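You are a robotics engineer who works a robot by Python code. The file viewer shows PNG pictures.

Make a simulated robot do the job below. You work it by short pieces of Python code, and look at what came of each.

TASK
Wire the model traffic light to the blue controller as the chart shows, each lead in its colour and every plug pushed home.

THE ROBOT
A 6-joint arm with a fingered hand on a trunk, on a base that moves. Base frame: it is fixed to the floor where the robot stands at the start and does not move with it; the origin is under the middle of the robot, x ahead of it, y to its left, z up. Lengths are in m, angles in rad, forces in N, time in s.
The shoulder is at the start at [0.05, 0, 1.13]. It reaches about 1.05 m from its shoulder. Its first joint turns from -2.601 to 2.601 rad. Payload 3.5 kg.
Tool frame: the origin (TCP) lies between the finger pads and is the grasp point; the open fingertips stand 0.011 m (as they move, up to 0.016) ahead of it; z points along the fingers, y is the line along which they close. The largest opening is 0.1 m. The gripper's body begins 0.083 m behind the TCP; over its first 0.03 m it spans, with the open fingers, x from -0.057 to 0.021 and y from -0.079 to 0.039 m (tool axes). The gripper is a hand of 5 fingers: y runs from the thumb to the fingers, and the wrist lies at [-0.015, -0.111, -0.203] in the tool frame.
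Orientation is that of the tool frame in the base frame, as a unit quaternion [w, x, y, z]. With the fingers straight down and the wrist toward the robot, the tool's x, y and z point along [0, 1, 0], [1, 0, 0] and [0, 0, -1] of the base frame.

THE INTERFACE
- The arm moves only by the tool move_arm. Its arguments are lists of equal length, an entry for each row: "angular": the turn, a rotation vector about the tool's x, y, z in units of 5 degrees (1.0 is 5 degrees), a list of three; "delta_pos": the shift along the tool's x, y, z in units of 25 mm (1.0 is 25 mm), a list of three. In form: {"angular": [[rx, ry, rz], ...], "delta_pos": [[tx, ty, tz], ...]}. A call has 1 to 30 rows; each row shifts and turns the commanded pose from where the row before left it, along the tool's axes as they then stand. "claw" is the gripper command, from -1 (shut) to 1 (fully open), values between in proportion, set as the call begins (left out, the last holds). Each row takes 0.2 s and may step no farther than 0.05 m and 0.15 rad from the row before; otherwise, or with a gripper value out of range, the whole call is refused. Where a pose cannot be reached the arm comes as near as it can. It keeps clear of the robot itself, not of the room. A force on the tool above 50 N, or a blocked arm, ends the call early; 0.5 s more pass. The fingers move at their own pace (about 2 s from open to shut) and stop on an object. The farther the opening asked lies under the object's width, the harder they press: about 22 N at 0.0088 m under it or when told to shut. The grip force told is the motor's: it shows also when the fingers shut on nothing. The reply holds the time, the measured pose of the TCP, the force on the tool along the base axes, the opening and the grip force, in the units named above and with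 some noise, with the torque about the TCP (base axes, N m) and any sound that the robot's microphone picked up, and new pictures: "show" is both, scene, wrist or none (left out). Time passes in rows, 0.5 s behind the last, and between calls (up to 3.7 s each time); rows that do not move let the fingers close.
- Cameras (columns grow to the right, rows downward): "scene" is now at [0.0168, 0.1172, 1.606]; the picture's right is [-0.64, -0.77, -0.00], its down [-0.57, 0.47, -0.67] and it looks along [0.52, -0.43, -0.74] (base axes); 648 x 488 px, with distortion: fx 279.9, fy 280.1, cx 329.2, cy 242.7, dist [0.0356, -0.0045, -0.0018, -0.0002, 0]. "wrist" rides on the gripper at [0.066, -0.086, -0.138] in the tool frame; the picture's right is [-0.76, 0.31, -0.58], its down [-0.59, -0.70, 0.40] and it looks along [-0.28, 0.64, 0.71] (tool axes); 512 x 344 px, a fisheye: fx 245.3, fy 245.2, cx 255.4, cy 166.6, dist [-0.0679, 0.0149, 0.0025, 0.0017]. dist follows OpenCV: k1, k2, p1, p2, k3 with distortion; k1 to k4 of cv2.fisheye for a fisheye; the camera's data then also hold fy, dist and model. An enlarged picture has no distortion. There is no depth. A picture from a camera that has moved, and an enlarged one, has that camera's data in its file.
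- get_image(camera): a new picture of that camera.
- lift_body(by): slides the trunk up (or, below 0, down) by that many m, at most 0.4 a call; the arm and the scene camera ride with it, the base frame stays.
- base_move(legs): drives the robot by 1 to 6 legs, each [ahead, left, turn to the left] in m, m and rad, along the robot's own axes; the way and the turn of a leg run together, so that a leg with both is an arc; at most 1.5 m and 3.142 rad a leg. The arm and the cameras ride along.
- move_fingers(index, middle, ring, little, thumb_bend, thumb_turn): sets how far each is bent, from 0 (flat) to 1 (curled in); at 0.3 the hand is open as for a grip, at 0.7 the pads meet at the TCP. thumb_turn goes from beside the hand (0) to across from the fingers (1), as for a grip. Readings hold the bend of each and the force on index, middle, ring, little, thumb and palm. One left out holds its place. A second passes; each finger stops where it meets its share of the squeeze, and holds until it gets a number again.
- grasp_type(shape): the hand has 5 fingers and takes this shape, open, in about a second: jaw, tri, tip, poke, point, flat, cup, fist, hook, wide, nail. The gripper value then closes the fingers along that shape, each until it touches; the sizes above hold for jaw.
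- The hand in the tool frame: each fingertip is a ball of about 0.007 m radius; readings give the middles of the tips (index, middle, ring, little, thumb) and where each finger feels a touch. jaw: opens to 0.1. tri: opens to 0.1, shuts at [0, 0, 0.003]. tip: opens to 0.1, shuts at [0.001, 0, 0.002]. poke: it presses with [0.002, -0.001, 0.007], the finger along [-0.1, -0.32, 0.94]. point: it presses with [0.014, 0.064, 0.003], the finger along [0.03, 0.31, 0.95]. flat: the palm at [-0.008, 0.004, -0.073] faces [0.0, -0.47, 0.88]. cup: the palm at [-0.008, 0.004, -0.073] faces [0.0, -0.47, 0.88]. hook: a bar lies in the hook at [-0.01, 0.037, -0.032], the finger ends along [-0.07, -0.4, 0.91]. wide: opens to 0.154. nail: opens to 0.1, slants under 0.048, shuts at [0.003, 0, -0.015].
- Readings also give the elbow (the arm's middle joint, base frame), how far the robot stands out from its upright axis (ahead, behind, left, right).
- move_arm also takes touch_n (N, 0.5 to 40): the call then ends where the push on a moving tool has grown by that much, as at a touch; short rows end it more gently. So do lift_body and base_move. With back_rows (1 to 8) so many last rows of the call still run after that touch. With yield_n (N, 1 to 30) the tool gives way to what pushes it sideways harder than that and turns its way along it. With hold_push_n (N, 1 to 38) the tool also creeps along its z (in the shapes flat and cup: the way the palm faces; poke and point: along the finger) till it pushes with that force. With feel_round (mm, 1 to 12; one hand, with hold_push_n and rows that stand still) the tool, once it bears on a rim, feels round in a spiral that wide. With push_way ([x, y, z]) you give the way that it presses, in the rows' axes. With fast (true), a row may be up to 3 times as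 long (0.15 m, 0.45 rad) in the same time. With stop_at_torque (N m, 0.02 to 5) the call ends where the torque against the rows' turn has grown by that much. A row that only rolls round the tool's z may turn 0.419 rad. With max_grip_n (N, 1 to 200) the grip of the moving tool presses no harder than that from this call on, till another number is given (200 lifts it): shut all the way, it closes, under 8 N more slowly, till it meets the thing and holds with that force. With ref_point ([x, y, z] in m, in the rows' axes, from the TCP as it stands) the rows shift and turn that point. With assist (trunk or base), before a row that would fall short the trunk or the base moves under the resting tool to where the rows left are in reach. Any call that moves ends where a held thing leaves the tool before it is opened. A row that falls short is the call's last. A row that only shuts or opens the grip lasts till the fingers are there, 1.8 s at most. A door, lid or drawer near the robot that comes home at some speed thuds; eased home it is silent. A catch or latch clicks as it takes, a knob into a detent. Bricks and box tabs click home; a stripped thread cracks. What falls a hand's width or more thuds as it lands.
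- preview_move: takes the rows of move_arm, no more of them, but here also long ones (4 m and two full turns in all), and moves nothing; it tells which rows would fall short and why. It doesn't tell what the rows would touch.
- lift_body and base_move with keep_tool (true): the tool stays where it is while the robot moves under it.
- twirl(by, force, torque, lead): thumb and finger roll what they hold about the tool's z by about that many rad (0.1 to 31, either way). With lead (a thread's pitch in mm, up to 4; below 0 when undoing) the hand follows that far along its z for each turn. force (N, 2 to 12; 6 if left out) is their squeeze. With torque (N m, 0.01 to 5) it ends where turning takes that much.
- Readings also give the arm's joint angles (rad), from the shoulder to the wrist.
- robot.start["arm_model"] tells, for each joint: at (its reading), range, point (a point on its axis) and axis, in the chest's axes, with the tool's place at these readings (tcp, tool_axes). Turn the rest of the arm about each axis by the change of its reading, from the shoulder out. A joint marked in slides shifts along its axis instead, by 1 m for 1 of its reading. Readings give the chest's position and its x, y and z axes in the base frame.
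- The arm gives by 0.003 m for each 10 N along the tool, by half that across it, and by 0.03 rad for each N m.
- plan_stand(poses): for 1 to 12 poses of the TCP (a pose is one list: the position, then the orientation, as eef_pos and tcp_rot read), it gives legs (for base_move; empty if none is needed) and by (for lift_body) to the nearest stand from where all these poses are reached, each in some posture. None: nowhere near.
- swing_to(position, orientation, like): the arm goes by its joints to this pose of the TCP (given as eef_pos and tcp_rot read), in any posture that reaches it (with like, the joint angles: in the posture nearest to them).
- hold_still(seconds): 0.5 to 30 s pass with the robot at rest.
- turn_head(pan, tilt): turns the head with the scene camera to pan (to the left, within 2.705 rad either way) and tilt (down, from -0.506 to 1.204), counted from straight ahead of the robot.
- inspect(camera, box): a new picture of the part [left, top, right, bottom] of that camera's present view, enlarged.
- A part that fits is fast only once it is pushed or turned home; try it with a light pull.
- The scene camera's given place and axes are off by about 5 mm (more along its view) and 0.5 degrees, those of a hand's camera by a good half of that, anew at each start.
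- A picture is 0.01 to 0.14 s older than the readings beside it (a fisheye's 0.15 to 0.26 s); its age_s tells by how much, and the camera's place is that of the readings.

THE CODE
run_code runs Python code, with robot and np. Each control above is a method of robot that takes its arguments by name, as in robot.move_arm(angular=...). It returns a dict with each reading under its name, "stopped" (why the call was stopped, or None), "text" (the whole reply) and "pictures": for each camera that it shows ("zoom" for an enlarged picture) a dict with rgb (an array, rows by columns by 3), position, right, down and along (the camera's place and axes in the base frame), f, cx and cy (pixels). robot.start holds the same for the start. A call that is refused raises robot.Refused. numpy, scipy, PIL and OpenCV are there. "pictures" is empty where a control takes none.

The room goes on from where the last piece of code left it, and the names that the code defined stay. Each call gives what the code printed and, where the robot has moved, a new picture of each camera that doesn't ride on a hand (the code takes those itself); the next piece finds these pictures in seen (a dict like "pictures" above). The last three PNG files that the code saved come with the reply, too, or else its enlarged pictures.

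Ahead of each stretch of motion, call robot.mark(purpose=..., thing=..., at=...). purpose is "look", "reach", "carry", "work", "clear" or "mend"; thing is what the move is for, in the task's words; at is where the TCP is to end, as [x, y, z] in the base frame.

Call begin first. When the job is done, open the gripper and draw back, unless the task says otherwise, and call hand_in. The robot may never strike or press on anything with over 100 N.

Request:
begin()

```text
The code runs in /workdir/runs/start0.
t: 0.0
eef_pos: [0.1974, -0.5448, 0.9745]
tcp_rot: [0.0, 0.707, 0.707, 0.0]
wrist_force: [0.7, -0.2, -0.3]
ft_torque: [0.01, 0.0, -0.02]
gripper_width: 0.0996
gripper_force: 0.0
shape: jaw
bend: [0.3, 0.3, 0.3, 0.3, 0.3, 0.98]
finger forces: [0.1, 0.0, 0.1, 0.0, 0.0, 0.0]
fingertips: [[0.0056, 0.0556, -0.0008], [-0.0106, 0.0566, 0.0041], [-0.0286, 0.0575, -0.0002], [-0.0428, 0.0527, -0.0218], [0.0, -0.0574, 0.0034]]
joint angles: [1.504, 1.655, 0.0, 0.082, 0.644, -1.597, -1.468]
elbow: [0.0804, -0.4582, 1.1717]
trunk travel left (down, up): [-0.625, 0.085]
robot x, y, heading: [0.0015, 0.0002, -0.002]
stands out: [0.31, 0.311, 0.31, 0.607]
chest position: [-0.0004, -0.0014, 1.1301]
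chest axes: [[1.0, 0.0, 0.0004], [0.0, 1.0, 0.0007], [-0.0004, -0.0007, 1.0]]
head pan, tilt: [-0.693, 0.838]
at 0 s; pictures: scene
```

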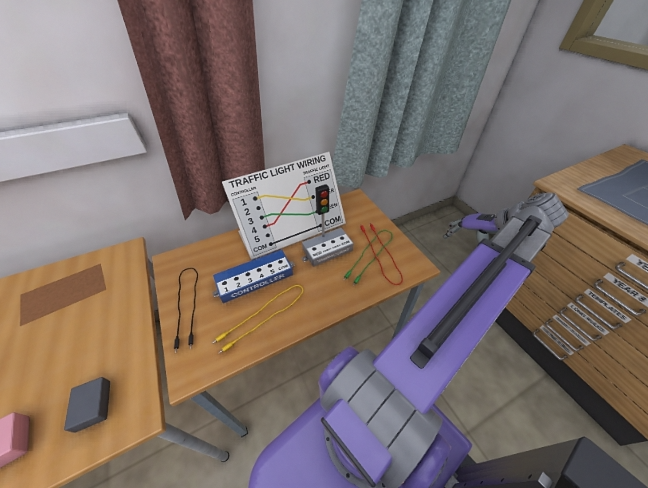

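```python
import json
print({k:v for k,v in robot.start.items() if k not in('pictures','text')})
p=robot.start['pictures']['scene']
print({k:v for k,v in p.items() if k!='rgb'})
r=robot.inspect(camera='scene',box=[215,140,365,270])
r2=robot.inspect(camera='scene',box=[160,240,320,360])
r3=robot.inspect(camera='scene',box=[290,200,420,300])
print({k:v for k,v in r['pictures']['zoom'].items() if k!='rgb'}, r['pictures']['zoom']['rgb'].shape)
print(r['text'])
```

```text
{'stopped': None, 't': 0.0, 'eef_pos': [0.1974, -0.5448, 0.9745], 'tcp_rot': [0.0, 0.707, 0.707, 0.0], 'wrist_force': [0.7, -0.2, -0.3], 'ft_torque': [0.01, 0.0, -0.02], 'gripper_width': 0.0996, 'gripper_force': 0.0, 'shape': 'jaw', 'bend': [0.3, 0.3, 0.3, 0.3, 0.3, 0.98], 'finger forces': [0.1, 0.0, 0.1, 0.0, 0.0, 0.0], 'fingertips': [[0.0056, 0.0556, -0.0008], [-0.0106, 0.0566, 0.0041], [-0.0286, 0.0575, -0.0002], [-0.0428, 0.0527, -0.0218], [0.0, -0.0574, 0.0034]], 'joint angles': [1.504, 1.655, 0.0, 0.082, 0.644, -1.597, -1.468], 'elbow': [0.0804, -0.4582, 1.1717], 'trunk travel left (down, up)': [-0.625, 0.085], 'robot x, y, heading': [0.0015, 0.0002, -0.002], 'stands out': [0.31, 0.311, 0.31, 0.607], 'chest position': [-0.0004, -0.0014, 1.1301], 'chest axes': [[1.0, 0.0, 0.0004], [0.0, 1.0, 0.0007], [-0.0004, -0.0007, 1.0]], 'head pan, tilt': [-0.693, 0.838], 'arm_model': {'at': [1.50395, 1.65457, 0.0, 0.08238, 0.64438, -1.59767, -1.46695], 'range': [[-2.56563, 2.56563], [0.66323, 2.40855], [0.0, 0.0], [0.0, 0.33161], [-2.86234, 2.86234], [-2.00713, 2.00713], [-3.00197, 3.00197]], 'point': [[0.0504, 0.0007, -0.1297], [0.0505, 0.0008, 0.0003], [0.0745, -0.3572, 0.0307], [0.0813, -0.4589, 0.0393], [0.0813, -0.4589, 0.0393], [0.0879, -0.5583, 0.0478], [0.127, -0.5584, -0.0042]], 'axis': [[-0.0004, -0.0007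, -1.0], [-0.9978, -0.0667, 0.0005], [0.0, 0.0, 0.0], [0.0666, -0.9942, 0.0844], [0.0666, -0.9942, 0.0844], [-0.7946, -0.104, -0.5981], [0.6015, -0.0005, -0.7989]], 'slides': [False, False, False, True, False, False, False], 'tcp': [0.199, -0.5435, -0.1553], 'tool_axes': [[0.0, 1.0, -0.0007], [1.0, 0.0, -0.0005], [-0.0005, -0.0007, -1.0]]}}
{'position': array([0.0168, 0.1172, 1.606 ]), 'right': array([-0.6382, -0.7699, -0.0008]), 'down': array([-0.5719,  0.4748, -0.669 ]), 'along': array([ 0.5154, -0.4265, -0.7433]), 'f': 279.9, 'cx': 329.2, 'cy': 242.7, 'fy': 280.1, 'dist': array([ 0.0356, -0.0045, -0.0018, -0.0002,  0.    ]), 'model': 'radial', 'age_s': 0.025}
{'position': array([0.0168, 0.1172, 1.606 ]), 'right': array([-0.6382, -0.7699, -0.0008]), 'down': array([-0.5719,  0.4748, -0.669 ]), 'along': array([ 0.5154, -0.4265, -0.7433]), 'f': 1056.8, 'cx': 470.7, 'cy': 384.5, 'age_s': 0.025} (488, 648, 3)
3.78 times; it has an f, cx and cy of its own
at 0 s; pictures: 002_zoom.png, 003_zoom.png, 004_zoom.png
```

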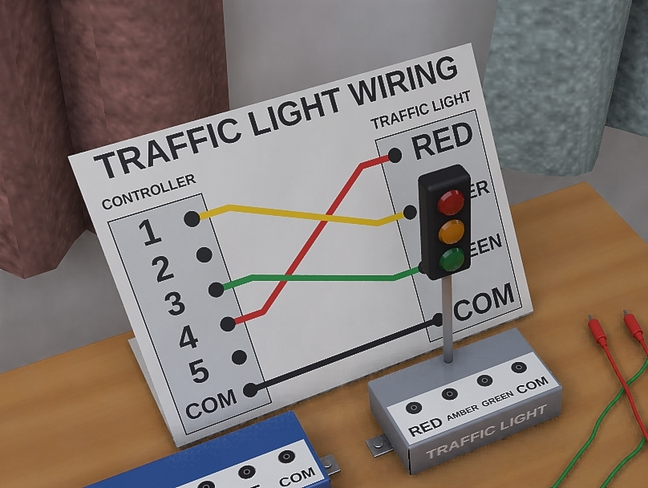

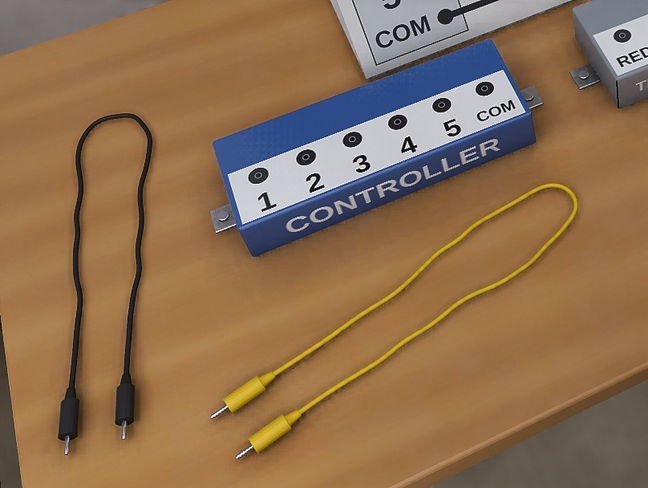

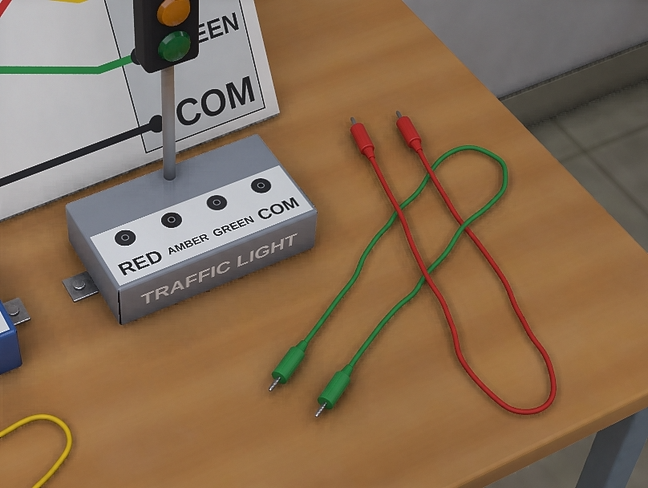

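```python
from PIL import Image
import cv2
from scipy.spatial.transform import Rotation as R
def save(pic,name,scale=1):
    im=Image.fromarray(pic['rgb'])
    if scale!=1: im=im.resize((int(im.width*scale),int(im.height*scale)),Image.LANCZOS)
    im.save(name)
w=robot.get_image(camera='wrist')
print(w.keys())
w0=w['pictures']['wrist']
print({k:v for k,v in w0.items() if k!='rgb'})
save(w0,'w0.png',2)
s0=robot.get_image(camera='scene')['pictures']['scene']
save(s0,'s0.png',2)
```

```text
dict_keys(['stopped', 'text', 'taken', 'pictures'])
{'position': array([ 0.1112, -0.4806,  1.1123]), 'right': array([ 0.3067, -0.7567,  0.5774]), 'down': array([-0.7033, -0.5889, -0.3983]), 'along': array([ 0.6414, -0.2839, -0.7128]), 'f': 245.3, 'cx': 255.4, 'cy': 166.6, 'fy': 245.2, 'dist': array([-0.0679,  0.0149,  0.0025,  0.0017]), 'model': 'fisheye', 'age_s': 0.209}
at 0 s; pictures: w0.png, s0.png
```

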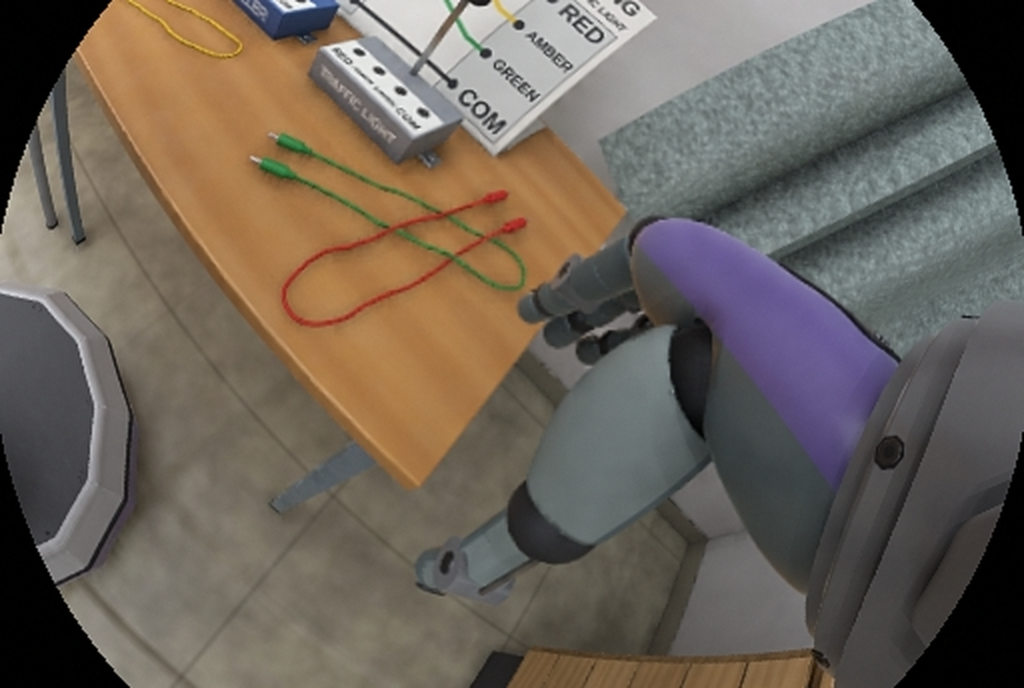

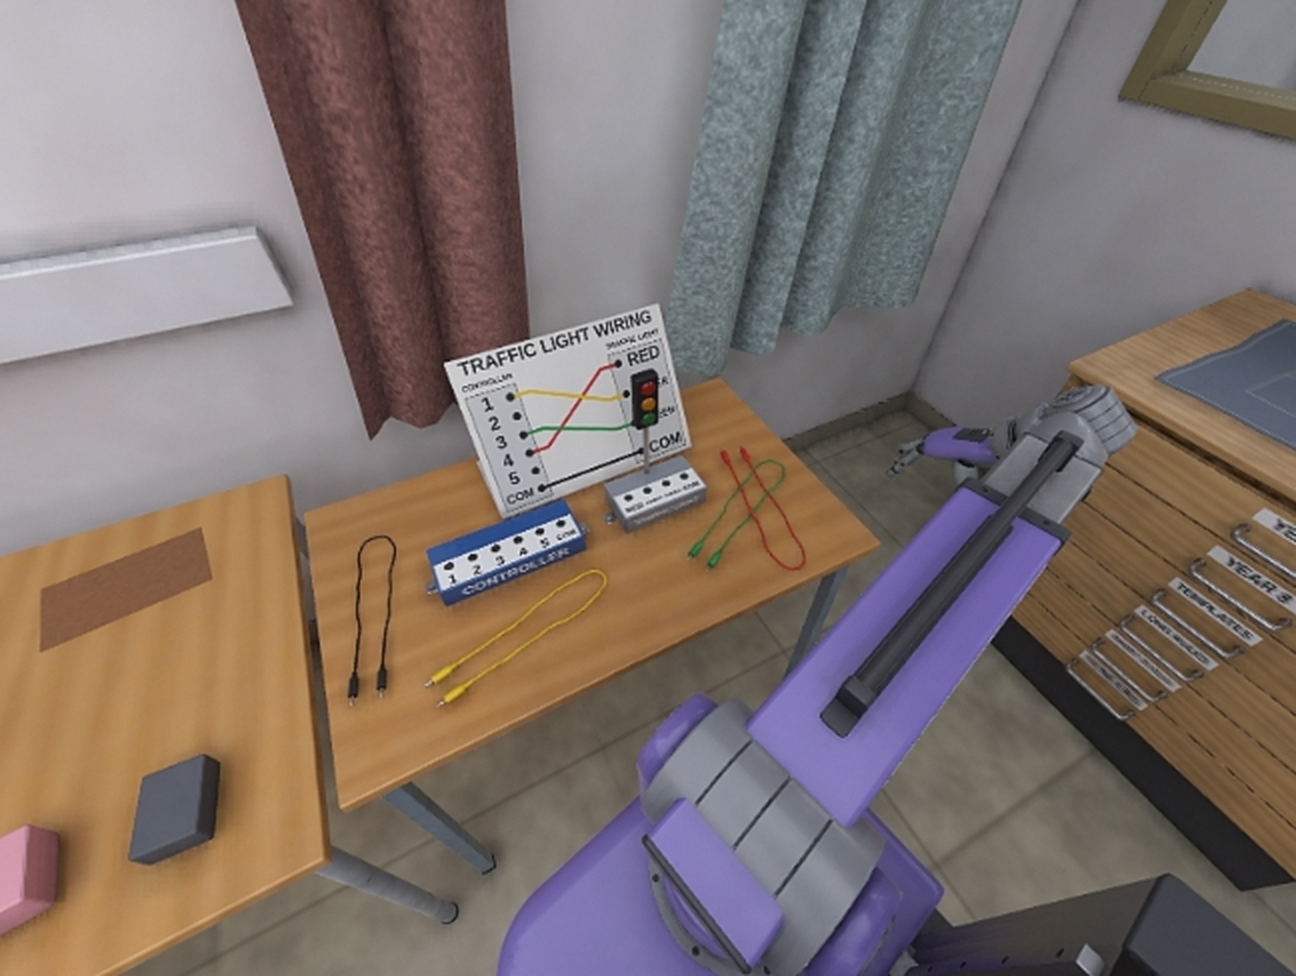

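```python
def zoom(cam,box,name=None,scale=1):
    z=robot.inspect(camera=cam,box=[int(b) for b in box])['pictures']['zoom']
    if name: save(z,name,scale)
    return z
def ray(p,u,v):
    m=p.get('model')
    fy=p.get('fy',p['f'])
    if m is None or 'dist' not in p:
        x=(u-p['cx'])/p['f']; y=(v-p['cy'])/fy
    else:
        K=np.array([[p['f'],0,p['cx']],[0,fy,p['cy']],[0,0,1]])
        pt=np.array([[[u,v]]],float)
        if m=='fisheye': x,y=cv2.fisheye.undistortPoints(pt,K,np.array(p['dist'],float))[0,0]
        else: x,y=cv2.undistortPoints(pt,K,np.array(p['dist'],float))[0,0]
    d=np.array(p['along'])+x*np.array(p['right'])+y*np.array(p['down'])
    return np.array(p['position'],float),d/np.linalg.norm(d)
def proj(p,X):
    X=np.atleast_2d(np.array(X,float))-np.array(p['position'])
    c=np.stack([X@p['right'],X@p['down'],X@p['along']],1)
    fy=p.get('fy',p['f']); m=p.get('model')
    K=np.array([[p['f'],0,p['cx']],[0,fy,p['cy']],[0,0,1]])
    if m is None or 'dist' not in p:
        return np.stack([p['f']*c[:,0]/c[:,2]+p['cx'],fy*c[:,1]/c[:,2]+p['cy']],1)
    if m=='fisheye':
        return cv2.fisheye.projectPoints(c[None],np.zeros(3),np.zeros(3),K,np.array(p['dist'],float))[0][0]
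    return cv2.projectPoints(c,np.zeros(3),np.zeros(3),K,np.array(p['dist'],float))[0][:,0]
def onz(p,u,v,z):
    o,d=ray(p,u,v); return o+d*(z-o[2])/d[2]
def tri(*obs):
    A=np.zeros((3,3));b=np.zeros(3);rs=[ray(*o) for o in obs]
    for o,d in rs:
        M=np.eye(3)-np.outer(d,d);A+=M;b+=M@o
    X=np.linalg.solve(A,b)
    return X,[float(np.linalg.norm(np.cross(X-o,d))) for o,d in rs]
np.set_printoptions(precision=4,suppress=True)
zw1=zoom('wrist',[145,10,245,85],'zw1.png',1.5)
zs1=zoom('scene',[290,215,370,275],'zs1.png',1.5)
print({k:v for k,v in zw1.items() if k!='rgb'},zw1['rgb'].shape)
print({k:v for k,v in zs1.items() if k!='rgb'},zs1['rgb'].shape)
```

```text
{'position': array([ 0.1112, -0.4806,  1.1123]), 'right': array([ 0.3067, -0.7567,  0.5774]), 'down': array([-0.7033, -0.5889, -0.3983]), 'along': array([ 0.6414, -0.2839, -0.7128]), 'f': 910.4, 'cx': 552.5, 'cy': 807.0, 'age_s': 0.209} (512, 512, 3)
{'position': array([0.0168, 0.1172, 1.606 ]), 'right': array([-0.6382, -0.7699, -0.0008]), 'down': array([-0.5719,  0.4748, -0.669 ]), 'along': array([ 0.5154, -0.4265, -0.7433]), 'f': 2267.1, 'cx': 317.5, 'cy': 225.0, 'age_s': 0.025} (488, 648, 3)
at 0 s; pictures: zw1.png, zs1.png
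```

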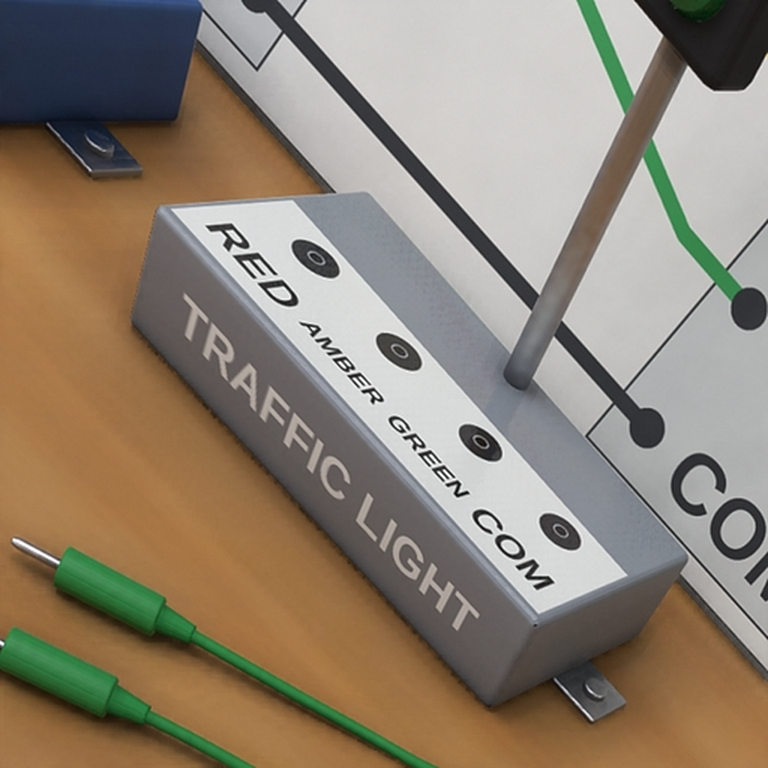

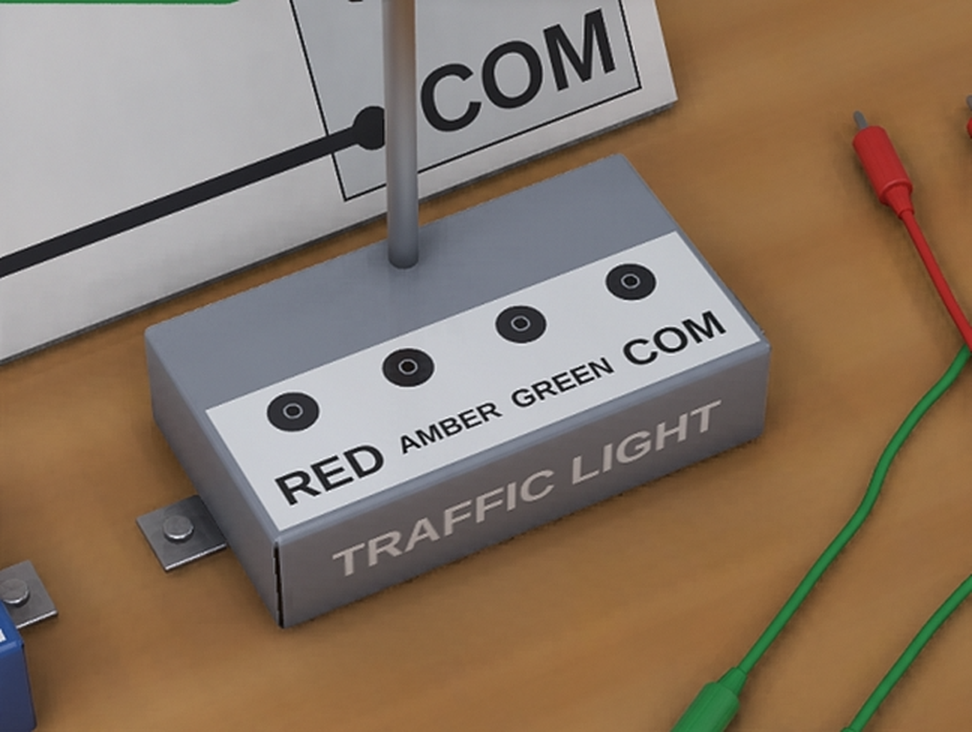

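```python
def P(x,y,s=1.5): return ((x+0.5)/s-0.5,(y+0.5)/s-0.5)
pw=[(316,257),(399.5,351),(481,442),(560,531)]
ps=[(293,411),(408,366.5),(520.5,323.5),(630.5,281)]
for a,b in zip(pw,ps): print(tri((zw1,*P(*a)),(zs1,*P(*b))))
print('corner bottom front-left',tri((zw1,*P(133,325)),(zs1,*P(283,628))))
print('corner top front-left',tri((zw1,*P(160,207)),(zs1,*P(277,537))))
print('corner top front-right',tri((zw1,*P(537,622)),(zs1,*P(768,345))))
print('corner bottom front-right',tri((zw1,*P(492,707)),(zs1,*P(765,437))))
print('corner top back-right',tri((zw1,*P(686,560)),(zs1,*P(622,154))))
print('corner top back-left',tri((zw1,*P(368,192)),(zs1,*P(146,330))))
print('pole base',tri((zw1,*P(517,380)),(zs1,*P(403,258))))
print('ctrl screw',tri((zw1,*P(98,139)),(zs1,*P(15,589))))
zs2=zoom('scene',[208,243,304,315],'zs2.png',1.5)
zs3=zoom('scene',[165,310,245,370],'zs3.png',1.5)
zs4=zoom('scene',[330,215,430,290],'zs4.png',1.5)
```

```text
(array([ 0.5917, -0.2837,  0.8009]), [0.003515726646514108, 0.0035157266465139373])
(array([ 0.583 , -0.3231,  0.8011]), [0.003542690321347484, 0.0035426903213474532])
(array([ 0.5741, -0.3623,  0.8017]), [0.0036908545224633034, 0.0036908545224633034])
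(array([ 0.565 , -0.4013,  0.8023]), [0.0036424949233503793, 0.003642494923350454])
corner bottom front-left (array([ 0.5558, -0.2493,  0.7544]), [0.003673755731830922, 0.0036737557318311685])
corner top front-left (array([ 0.5554, -0.2494,  0.7994]), [0.00298574407365471, 0.0029857440736546933])
corner top front-right (array([ 0.5172, -0.4175,  0.801 ]), [0.003897416467864484, 0.0038974164678645504])
corner bottom front-right (array([ 0.5163, -0.4187,  0.7581]), [0.005463161661709799, 0.0054631616617095416])
corner top back-right (array([ 0.6112, -0.4386,  0.8002]), [0.0031165275350774437, 0.0031165275350773965])
corner top back-left (array([ 0.6505, -0.2696,  0.7988]), [0.003575130395324751, 0.003575130395324877])
pole base (array([ 0.6212, -0.352 ,  0.801 ]), [0.003833578892759667, 0.0038335788927598476])
ctrl screw (array([ 0.6177, -0.1911,  0.7599]), [0.0030777932598086517, 0.0030777932598085103])
at 0 s; pictures: zs2.png, zs3.png, zs4.png
```

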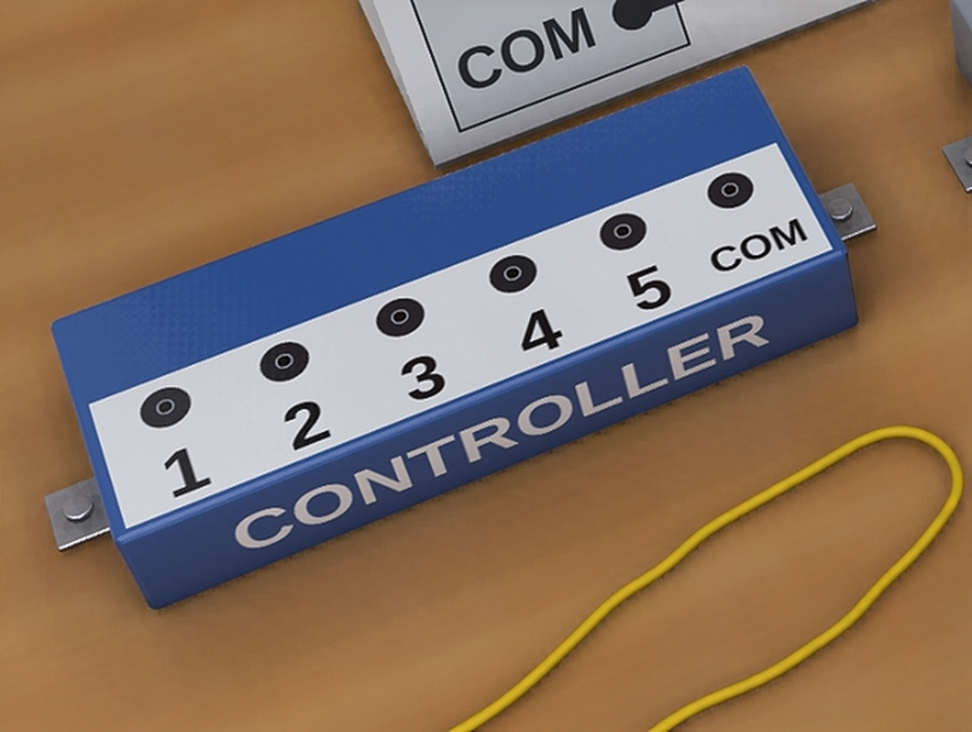

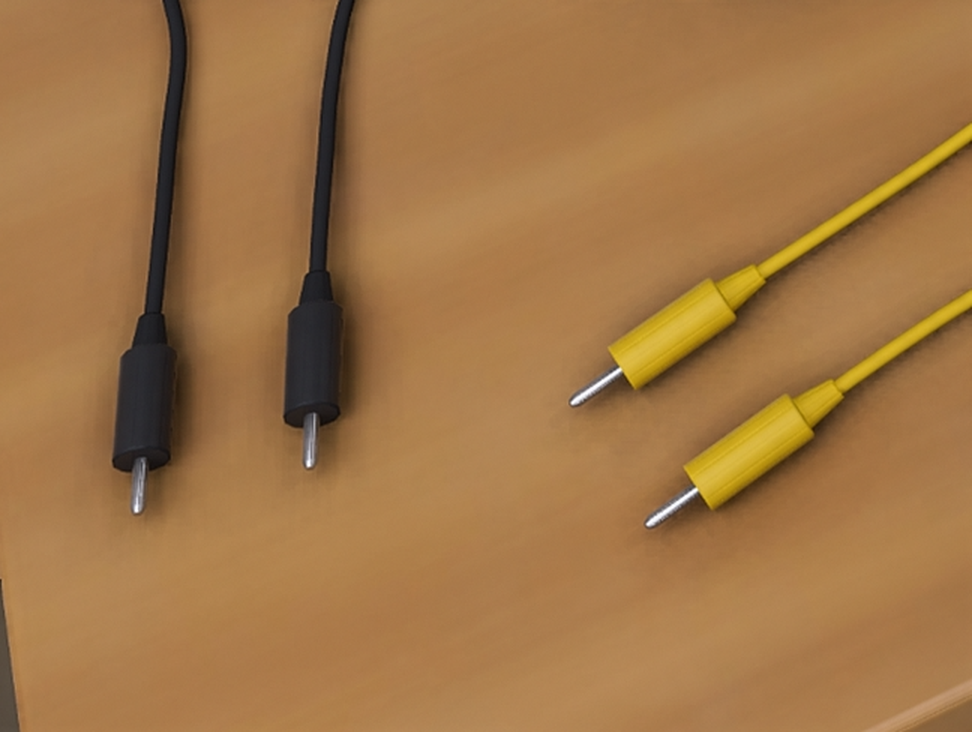

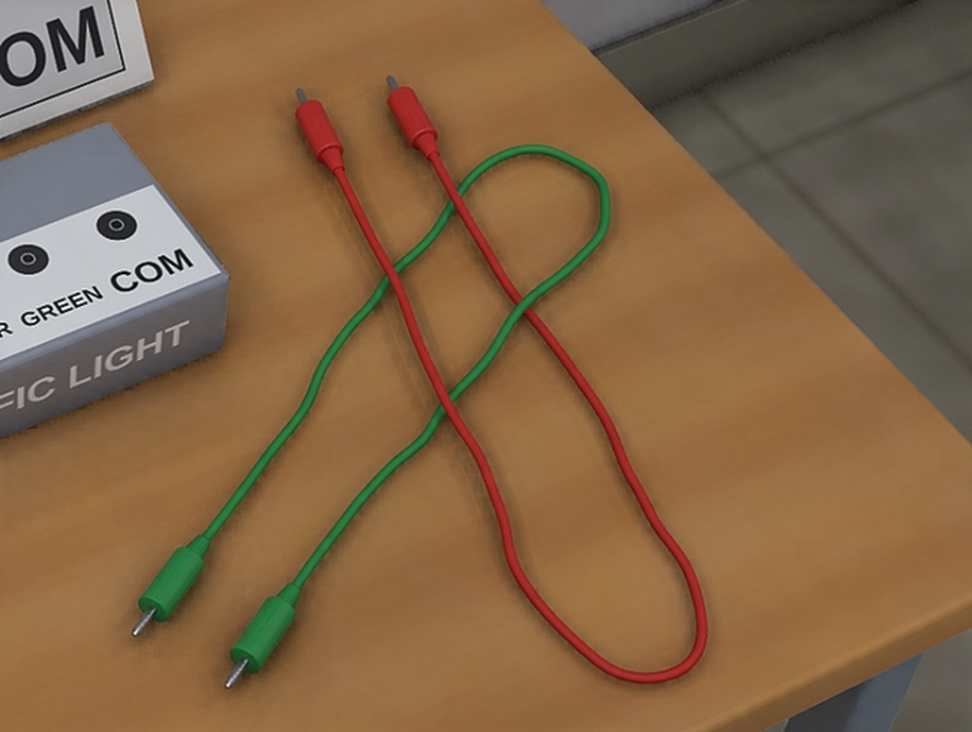

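```python
ZT=0.755; ZB=0.800
for n,(u,v) in zip(['1','2','3','4','5','COM'],[(165.5,407),(284,360.5),(400,316.5),(513,273),(623,231),(730,189.5)]):
    print('C',n,onz(zs2,*P(u,v),ZB))
for n,(u,v) in zip(['R','A','G','COM'],ps): print('T',n,onz(zs1,*P(u,v),ZB), onz(zw1,*P(*pw[['R','A','G','COM'].index(n)]),ZB))
pl={'k1':(zs3,(137,514),(140,460),(149,350),(152,315)),'k2':(zs3,(310,468),(311,412),(316,308),(318,272)),
'y1':(zs3,(571,403),(623,369),(722,300),(762,271)),'y2':(zs3,(647,526),(698,488),(799,416),(837,386)),
'g1':(zs4,(134,635),(153,609),(190,558),(205,540)),'g2':(zs4,(227,686),(245,660),(281,607),(295,587)),
'r1':(zs4,(299,89),(309,108),(329,151),(338,170)),'r2':(zs4,(390,77),(401,95),(424,139),(434,156))}
for k,v in pl.items():
    pts=[onz(v[0],*P(*q),ZT+0.0075) for q in v[1:]]
    d=pts[0]-pts[3]
    print(k,[q[:2] for q in pts],'len',[round(float(np.linalg.norm(pts[i]-pts[i+1])),4) for i in range(3)],'yaw',np.degrees(np.arctan2(d[1],d[0])).round(1))
print('dia',np.linalg.norm(onz(zs3,*P(609,348),ZT+.0075)-onz(zs3,*P(637,390),ZT+.0075)),np.linalg.norm(onz(zs3,*P(116,400),ZT+.0075)-onz(zs3,*P(173,404),ZT+.0075)))
def ortho(pics,xr,yr,z,res=0.001,name='o.png'):
    xs=np.arange(xr[1],xr[0],-res); ys=np.arange(yr[1],yr[0],-res)
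    Y,X=np.meshgrid(ys,xs); pts=np.stack([X.ravel(),Y.ravel(),np.full(X.size,z)],1)
    out=np.zeros(X.shape+(3,),np.uint8)
    for p in pics:
        uv=proj(p,pts).reshape(X.shape+(2,)).astype(np.float32)
        im=cv2.remap(p['rgb'],uv[...,0],uv[...,1],cv2.INTER_CUBIC)
        h,w_=p['rgb'].shape[:2]
        m=(uv[...,0]>=0)&(uv[...,0]<w_-1)&(uv[...,1]>=0)&(uv[...,1]<h-1)
        out[m]=im[m]
    for x in np.arange(np.ceil(xr[0]*10)/10,xr[1],0.1):
        r=int((xr[1]-x)/res); cv2.line(out,(0,r),(12,r),(255,255,255),1); cv2.putText(out,'%.1f'%x,(14,r+4),0,0.45,(255,255,255),1)
    for y in np.arange(np.ceil(yr[0]*10)/10,yr[1],0.1):
        c=int((yr[1]-y)/res); cv2.line(out,(c,0),(c,12),(255,255,255),1); cv2.putText(out,'%.1f'%y,(c-14,26),0,0.45,(255,255,255),1)
    Image.fromarray(out).save(name); return out
za=zoom('scene',[140,215,320,410]); zb=zoom('scene',[280,170,450,330])
o=ortho([s0,za,zb],(0.25,0.95),(-0.8,0.4),ZT,0.001,'top0.png')
zx=zoom('scene',[360,225,400,265],'zx.png',1.5)
```

```text
C 1 [0.661  0.0486 0.8   ]
C 2 [0.6527 0.009  0.8   ]
C 3 [ 0.6439 -0.0304  0.8   ]
C 4 [ 0.6352 -0.07    0.8   ]
C 5 [ 0.6265 -0.1093  0.8   ]
C COM [ 0.618  -0.1487  0.8   ]
T R [ 0.5886 -0.2814  0.8   ] [ 0.5989 -0.2833  0.8   ]
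T A [ 0.5801 -0.3208  0.8   ] [ 0.5905 -0.323   0.8   ]
T G [ 0.5714 -0.36    0.8   ] [ 0.5824 -0.3625  0.8   ]
T COM [ 0.5629 -0.3994  0.8   ] [ 0.574  -0.4019  0.8   ]
k1 [array([0.5542, 0.2635]), array([0.5671, 0.2581]), array([0.5937, 0.2462]), array([0.6024, 0.2423])] len [0.014, 0.0292, 0.0095] yaw 156.3
k2 [array([0.5382, 0.2264]), array([0.5519, 0.2208]), array([0.5775, 0.2094]), array([0.5866, 0.2053])] len [0.0148, 0.0281, 0.01] yaw 156.4
y1 [array([0.5125, 0.1697]), array([0.5124, 0.1559]), array([0.5133, 0.1286]), array([0.5139, 0.1172])] len [0.0138, 0.0273, 0.0114] yaw 91.5
y2 [array([0.4716, 0.1685]), array([0.4723, 0.1547]), array([0.473 , 0.1273]), array([0.4739, 0.1164])] len [0.0138, 0.0274, 0.0109] yaw 92.6
g1 [array([ 0.4281, -0.2911]), array([ 0.4323, -0.3043]), array([ 0.4407, -0.3308]), array([ 0.4433, -0.3409])] len [0.0139, 0.0278, 0.0104] yaw 107.0
g2 [array([ 0.3896, -0.3024]), array([ 0.3937, -0.3152]), array([ 0.4024, -0.3417]), array([ 0.4056, -0.3521])] len [0.0135, 0.0279, 0.0109] yaw 107.8
r1 [array([ 0.5981, -0.5397]), array([ 0.5867, -0.5348]), array([ 0.5621, -0.523 ]), array([ 0.5514, -0.518 ])] len [0.0124, 0.0272, 0.0118] yaw -25.0
r2 [array([ 0.5778, -0.5761]), array([ 0.5666, -0.5717]), array([ 0.541 , -0.5599]), array([ 0.531 , -0.5558])] len [0.012, 0.0282, 0.0108] yaw -23.5
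dia 0.014753692775300094 0.014697017625882245
at 0 s; pictures: top0.png, zx.png
```

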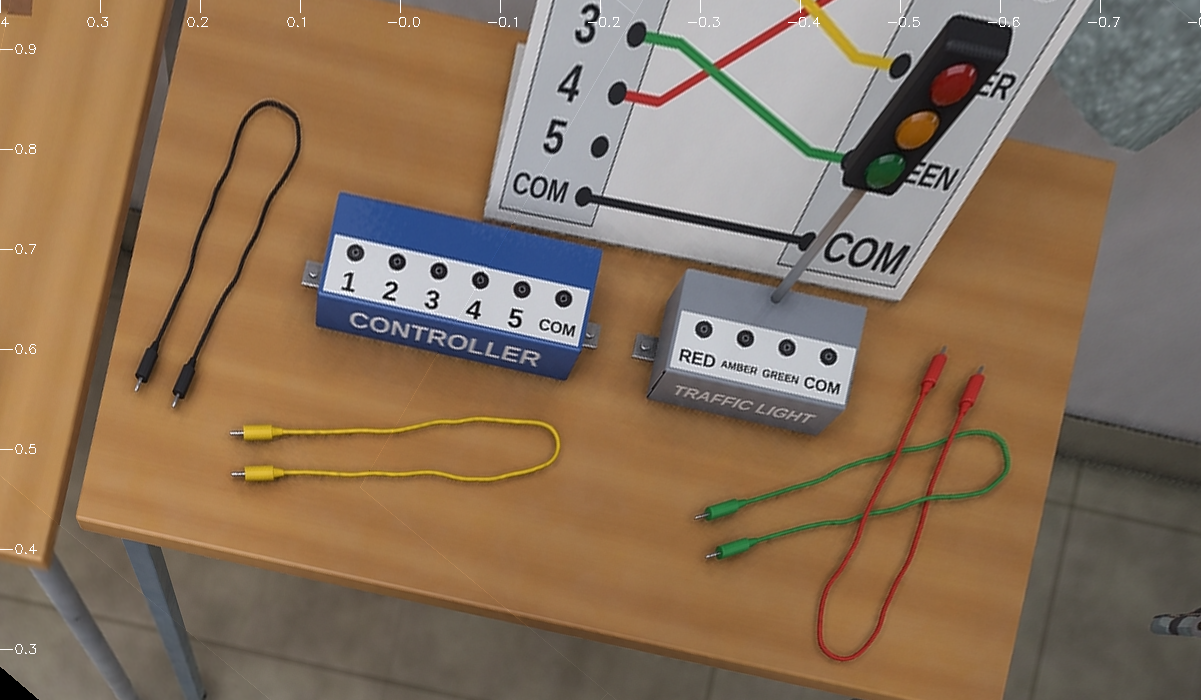

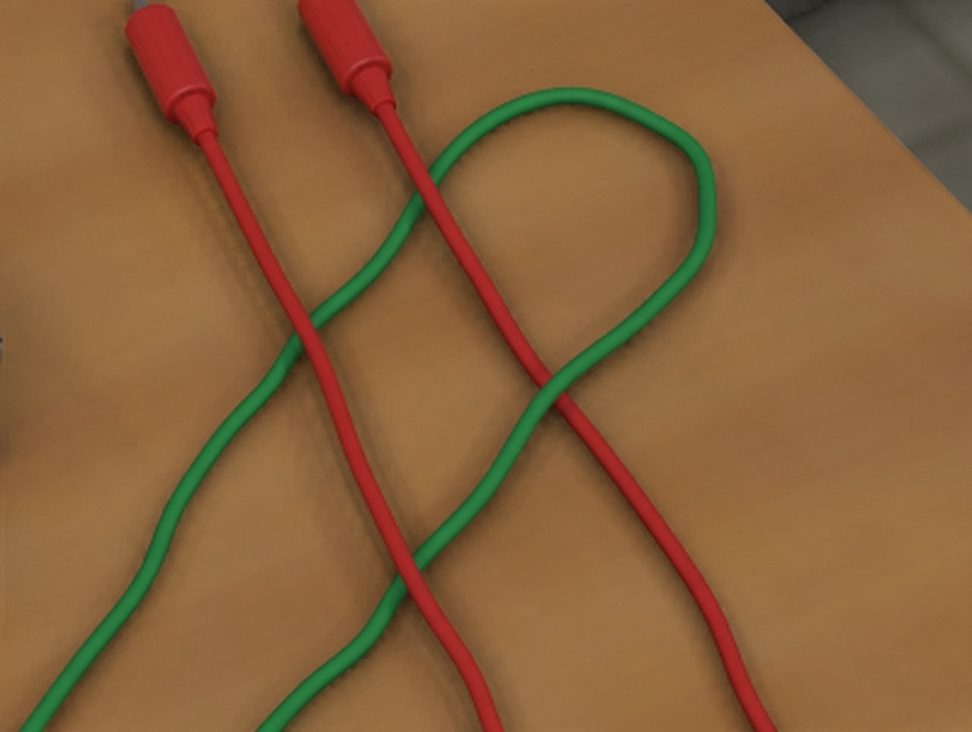

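```python
AM=robot.start['arm_model']
at=np.array(AM['at']);pts_=np.array(AM['point']);axs=np.array(AM['axis']);rng=np.array(AM['range'])
T0=np.eye(4);T0[:3,:3]=np.array(AM['tool_axes']).T;T0[:3,3]=AM['tcp']
u_,_,vt_=np.linalg.svd(T0[:3,:3]);T0[:3,:3]=u_@vt_
def fk(q):
    T=np.eye(4)
    for i in range(7):
        if i==2: continue
        d=q[i]-at[i];M=np.eye(4);a=axs[i]/np.linalg.norm(axs[i])
        if i==3: M[:3,3]=a*d
        else:
            M[:3,:3]=R.from_rotvec(a*d).as_matrix();M[:3,3]=pts_[i]-M[:3,:3]@pts_[i]
        T=T@M
    return T@T0
from scipy.optimize import least_squares
def ik(pos,Rm,chest,q0,Rc=np.eye(3)):
    p=Rc.T@(np.array(pos)-chest);Rt=Rc.T@Rm
    idx=[0,1,3,4,5,6]
    def f(v):
        q=np.zeros(7);q[idx]=v;T=fk(q)
        return np.r_[(T[:3,3]-p),0.3*R.from_matrix(T[:3,:3].T@Rt).as_rotvec()]
    s=least_squares(f,np.array(q0)[idx],method='lm');q=np.zeros(7);q[idx]=s.x
    return q
Z=np.array([0,0,1.])
def hd(deg): return np.array([np.cos(np.radians(deg)),np.sin(np.radians(deg)),0])
def Rpose(yhead,tilt):
    # y horizontal with heading yhead; tilt>0: fingers lean toward the heading yhead+90 (index side up), tilt<0: index side down
    y=hd(yhead);a=hd(yhead+90);t=np.radians(tilt)
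    z=np.sin(t)*a-np.cos(t)*Z;x=np.cross(y,z)
    return np.stack([x,y,z],1)
PL={'k1':((0.580,0.252),156.3),'k2':((0.565,0.215),156.4),'y1':((0.513,0.142),91.5),'y2':((0.473,0.141),92.6),'g1':((0.4365,-0.3175),107),'g2':((0.398,-0.328),107.8),'r1':((0.574,-0.529),-25),'r2':((0.554,-0.566),-23.5)}
SO={'C1':(0.661,0.0486),'C3':(0.6439,-0.0304),'C4':(0.6352,-0.07),'CC':(0.618,-0.1487),'TR':(0.5886,-0.2814),'TA':(0.580,-0.3208),'TG':(0.5714,-0.36),'TC':(0.5629,-0.3994)}
WR=np.array([-0.015,-0.111,-0.203])
Ws=[]
for k,(xy,a) in PL.items():
    for dz in (0,0.08): Ws.append((k,np.r_[xy,0.762+dz]+Rpose(a-90,32)@WR))
for k,xy in SO.items():
    for dz,dx in ((0,0),(0.05,-0.05)): Ws.append((k,np.r_[xy,0.82+dz]+[dx,0,0]+Rpose(78,-58)@WR))
best=[]
for bx in np.arange(-0.3,0.01,0.02):
  for by in np.arange(-0.3,0.31,0.02):
    for bz in (1.13,1.17,1.2):
        d=[np.linalg.norm(w_-[bx+0.05,by,bz]) for _,w_ in Ws]
        best.append((min(min(d)-0.478,0.81-max(d)),bx,by,bz,min(d),max(d)))
best.sort(reverse=True)
print(np.array(best[:8]))
print(np.array([b for b in best if abs(b[2])<1e-6][:6]))
```

```text
[[ 0.0195 -0.14    0.04    1.2     0.4975  0.7873]
 [ 0.0189 -0.14    0.02    1.2     0.4969  0.7891]
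 [ 0.0186 -0.14    0.      1.2     0.4972  0.7914]
 [ 0.0173 -0.16    0.06    1.13    0.4953  0.7911]
 [ 0.0167 -0.16   -0.02    1.13    0.4947  0.792 ]
 [ 0.0159 -0.16    0.04    1.13    0.4939  0.785 ]
 [ 0.0157 -0.14   -0.02    1.2     0.4982  0.7943]
 [ 0.0156 -0.16    0.      1.13    0.4936  0.7892]]
[[ 0.0186 -0.14    0.      1.2     0.4972  0.7914]
 [ 0.0156 -0.16    0.      1.13    0.4936  0.7892]
 [ 0.0096 -0.16    0.      1.17    0.5051  0.8004]
 [ 0.0083 -0.14    0.      1.17    0.4863  0.7816]
 [ 0.0017 -0.18    0.      1.13    0.513   0.8083]
 [ 0.0008 -0.12    0.      1.2     0.4788  0.7729]]
at 0 s; pictures: none, as the robot has not moved
```

```python
print([onz(s0,u,v,0.0) for u,v in [(497,322),(620,443),(648,440)]])
robot.mark(purpose='look',thing='floor behind the robot',at=[0.197,-0.545,0.975])
r=robot.turn_head(pan=2.7,tilt=0.9)
sb=r['pictures']['scene'];save(sb,'sb.png',1.5)
print(r['text'])
```

```text
[array([-0.022 , -1.1747,  0.    ]), array([-0.672 , -1.0391,  0.    ]), array([-0.7461, -1.1503,  0.    ])]
t: 3.3
eef_pos: [0.1976, -0.5447, 0.9749]
tcp_rot: [0.0, 0.707, 0.707, 0.001]
wrist_force: [0.3, -0.3, -0.9]
ft_torque: [0.03, -0.05, 0.01]
gripper_width: 0.0996
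gripper_force: 0.1
shape: jaw
bend: [0.3, 0.3, 0.3, 0.3, 0.3, 0.98]
finger forces: [0.0, 0.0, 0.0, 0.0, 0.1, 0.0]
fingertips: [[0.0056, 0.0556, -0.0008], [-0.0106, 0.0566, 0.0041], [-0.0286, 0.0575, -0.0002], [-0.0428, 0.0527, -0.0218], [0.0, -0.0574, 0.0034]]
joint angles: [1.504, 1.655, 0.0, 0.082, 0.644, -1.599, -1.466]
elbow: [0.0804, -0.4582, 1.1717]
trunk travel left (down, up): [-0.625, 0.085]
robot x, y, heading: [0.0015, 0.0002, -0.002]
stands out: [0.31, 0.311, 0.31, 0.607]
chest position: [-0.0004, -0.0013, 1.1301]
chest axes: [[1.0, 0.0, 0.0005], [0.0, 1.0, 0.0007], [-0.0005, -0.0007, 1.0]]
head pan, tilt: [2.7, 0.902]
at 3 s; pictures: scene, sb.png
```

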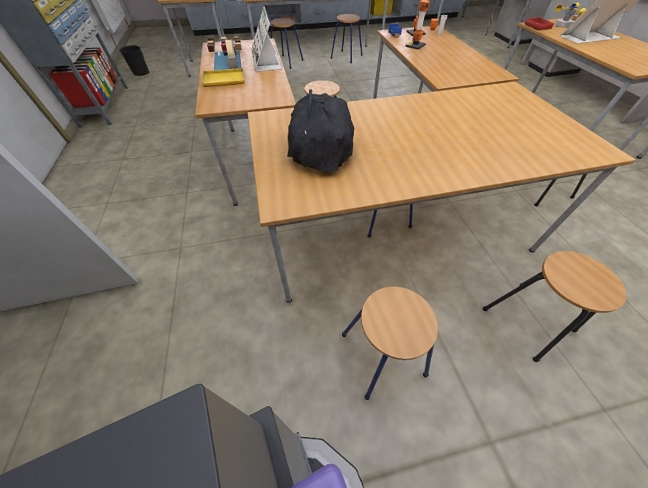

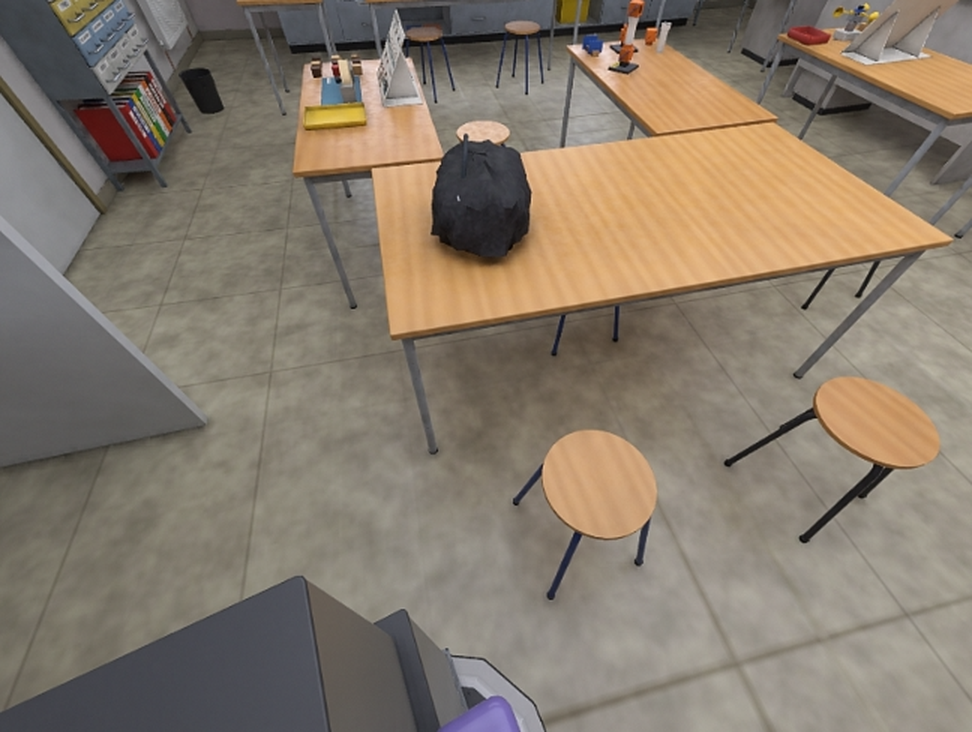

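```python
for n,q in {'stool legs':[(367,399),(344,334),(426,376)],'table leg':[(289,302)],'panel':[(137,284),(0,311)]}.items(): print(n,[onz(sb,u,v,0) for u,v in q])
print('table corner',onz(sb,260,224,0.755),'stool',onz(sb,400,358,0.45))
```

```text
stool legs [array([-0.2725,  0.488 ,  0.    ]), array([-0.6142,  0.534 ,  0.    ]), array([-0.2334,  0.8226,  0.    ])]
table leg [array([-0.9403,  0.3162,  0.    ])]
panel [array([-1.4794, -0.5187,  0.    ]), array([-1.6201, -1.2343,  0.    ])]
table corner [-0.927   0.2762  0.755 ] stool [-0.2959  0.5966  0.45  ]
at 3 s; pictures: none, as the robot has not moved
```

```python
robot.mark(purpose='reach',thing='stand from which all plugs and sockets are in reach',at=[0.037,-0.545,0.975])
r=robot.turn_head(pan=-0.40,tilt=0.85)
r=robot.base_move(legs=[[-0.16,0,0]])
print(r['stopped'],r['robot x, y, heading'])
r=robot.grasp_type(shape='tip')
print(r['text'])
last=r
w1=robot.get_image(camera='wrist')['pictures']['wrist'];save(w1,'w1.png',2)
zz=zoom('wrist',[190,100,400,320],'zz.png',1.8)
```

```text
None [-0.1579, 0.0013, 0.003]
t: 8.7
eef_pos: [0.0384, -0.545, 0.9745]
tcp_rot: [0.0, 0.707, 0.707, 0.001]
wrist_force: [-0.8, -0.8, 0.6]
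ft_torque: [0.01, 0.01, -0.02]
gripper_width: 0.0998
gripper_force: 0.0
shape: tip
bend: [0.3, 0.9, 0.9, 0.91, 0.29, 0.98]
finger forces: [0.0, 0.0, 0.0, 0.1, 0.0, 0.0]
fingertips: [[0.0009, 0.0544, 0.0], [-0.0087, -0.0106, -0.0304], [-0.0239, -0.0155, -0.0351], [-0.035, -0.013, -0.0424], [0.0, -0.0574, 0.0034]]
joint angles: [1.504, 1.655, 0.0, 0.082, 0.646, -1.599, -1.466]
elbow: [-0.0812, -0.4602, 1.1688]
trunk travel left (down, up): [-0.625, 0.085]
robot x, y, heading: [-0.1578, 0.0013, 0.003]
stands out: [0.31, 0.332, 0.31, 0.607]
chest position: [-0.1595, -0.0002, 1.1299]
chest axes: [[1.0, 0.0001, 0.0004], [-0.0001, 1.0, 0.0007], [-0.0004, -0.0007, 1.0]]
head pan, tilt: [-0.4, 0.85]
at 9 s; pictures: scene, w1.png, zz.png
```

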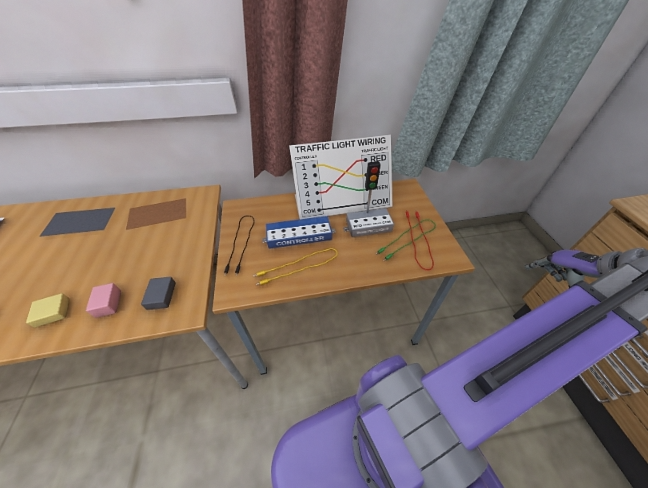

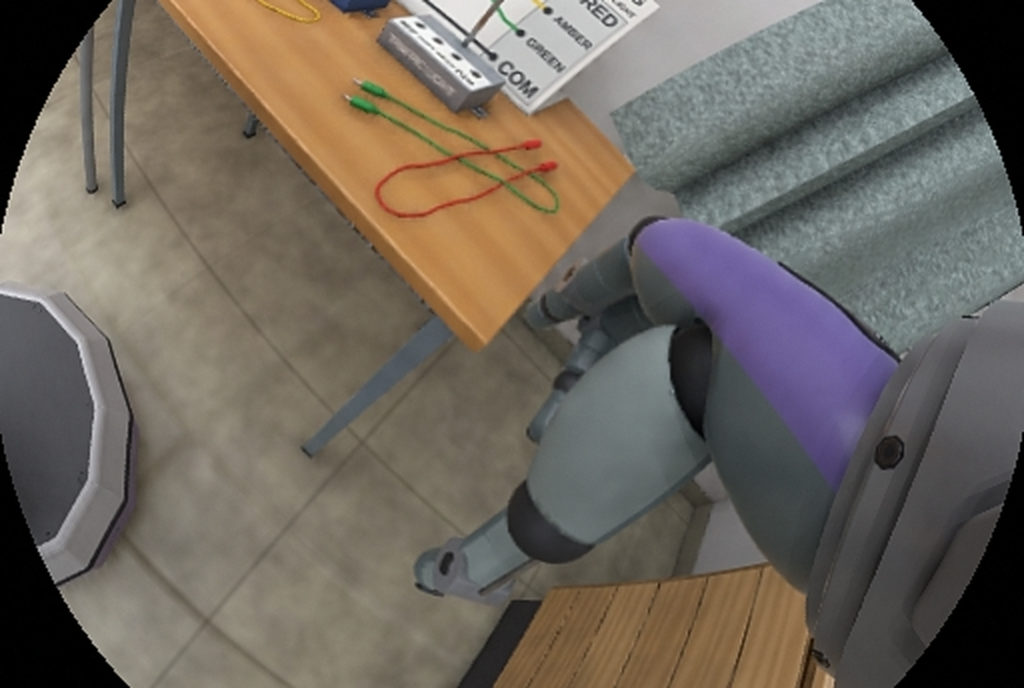

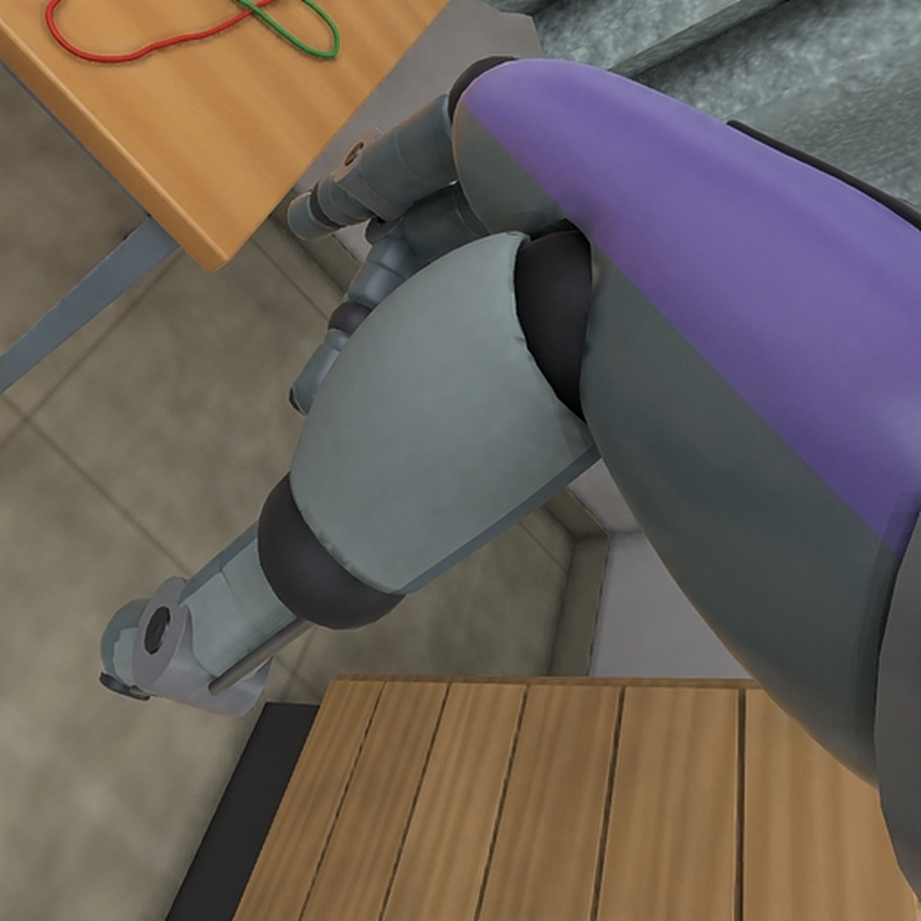

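```python
s1=seen['scene']
print({k:v for k,v in s1.items() if k!='rgb'})
zh=zoom('scene',[520,230,620,305],'zh.png',1.5)
zc=zoom('scene',[260,205,340,265],'zc.png',1.5)
zt=zoom('scene',[335,185,425,265],'zt.png',1.5)
```

```text
{'position': array([-0.1308,  0.1377,  1.6051]), 'right': array([-0.3886, -0.9214, -0.0008]), 'down': array([-0.6915,  0.2922, -0.6607]), 'along': array([ 0.609 , -0.2562, -0.7507]), 'f': 279.9, 'cx': 329.2, 'cy': 242.7, 'fy': 280.1, 'dist': array([ 0.0356, -0.0045, -0.0018, -0.0002,  0.    ]), 'model': 'radial', 'age_s': 0.05}
at 9 s; pictures: zh.png, zc.png, zt.png
```

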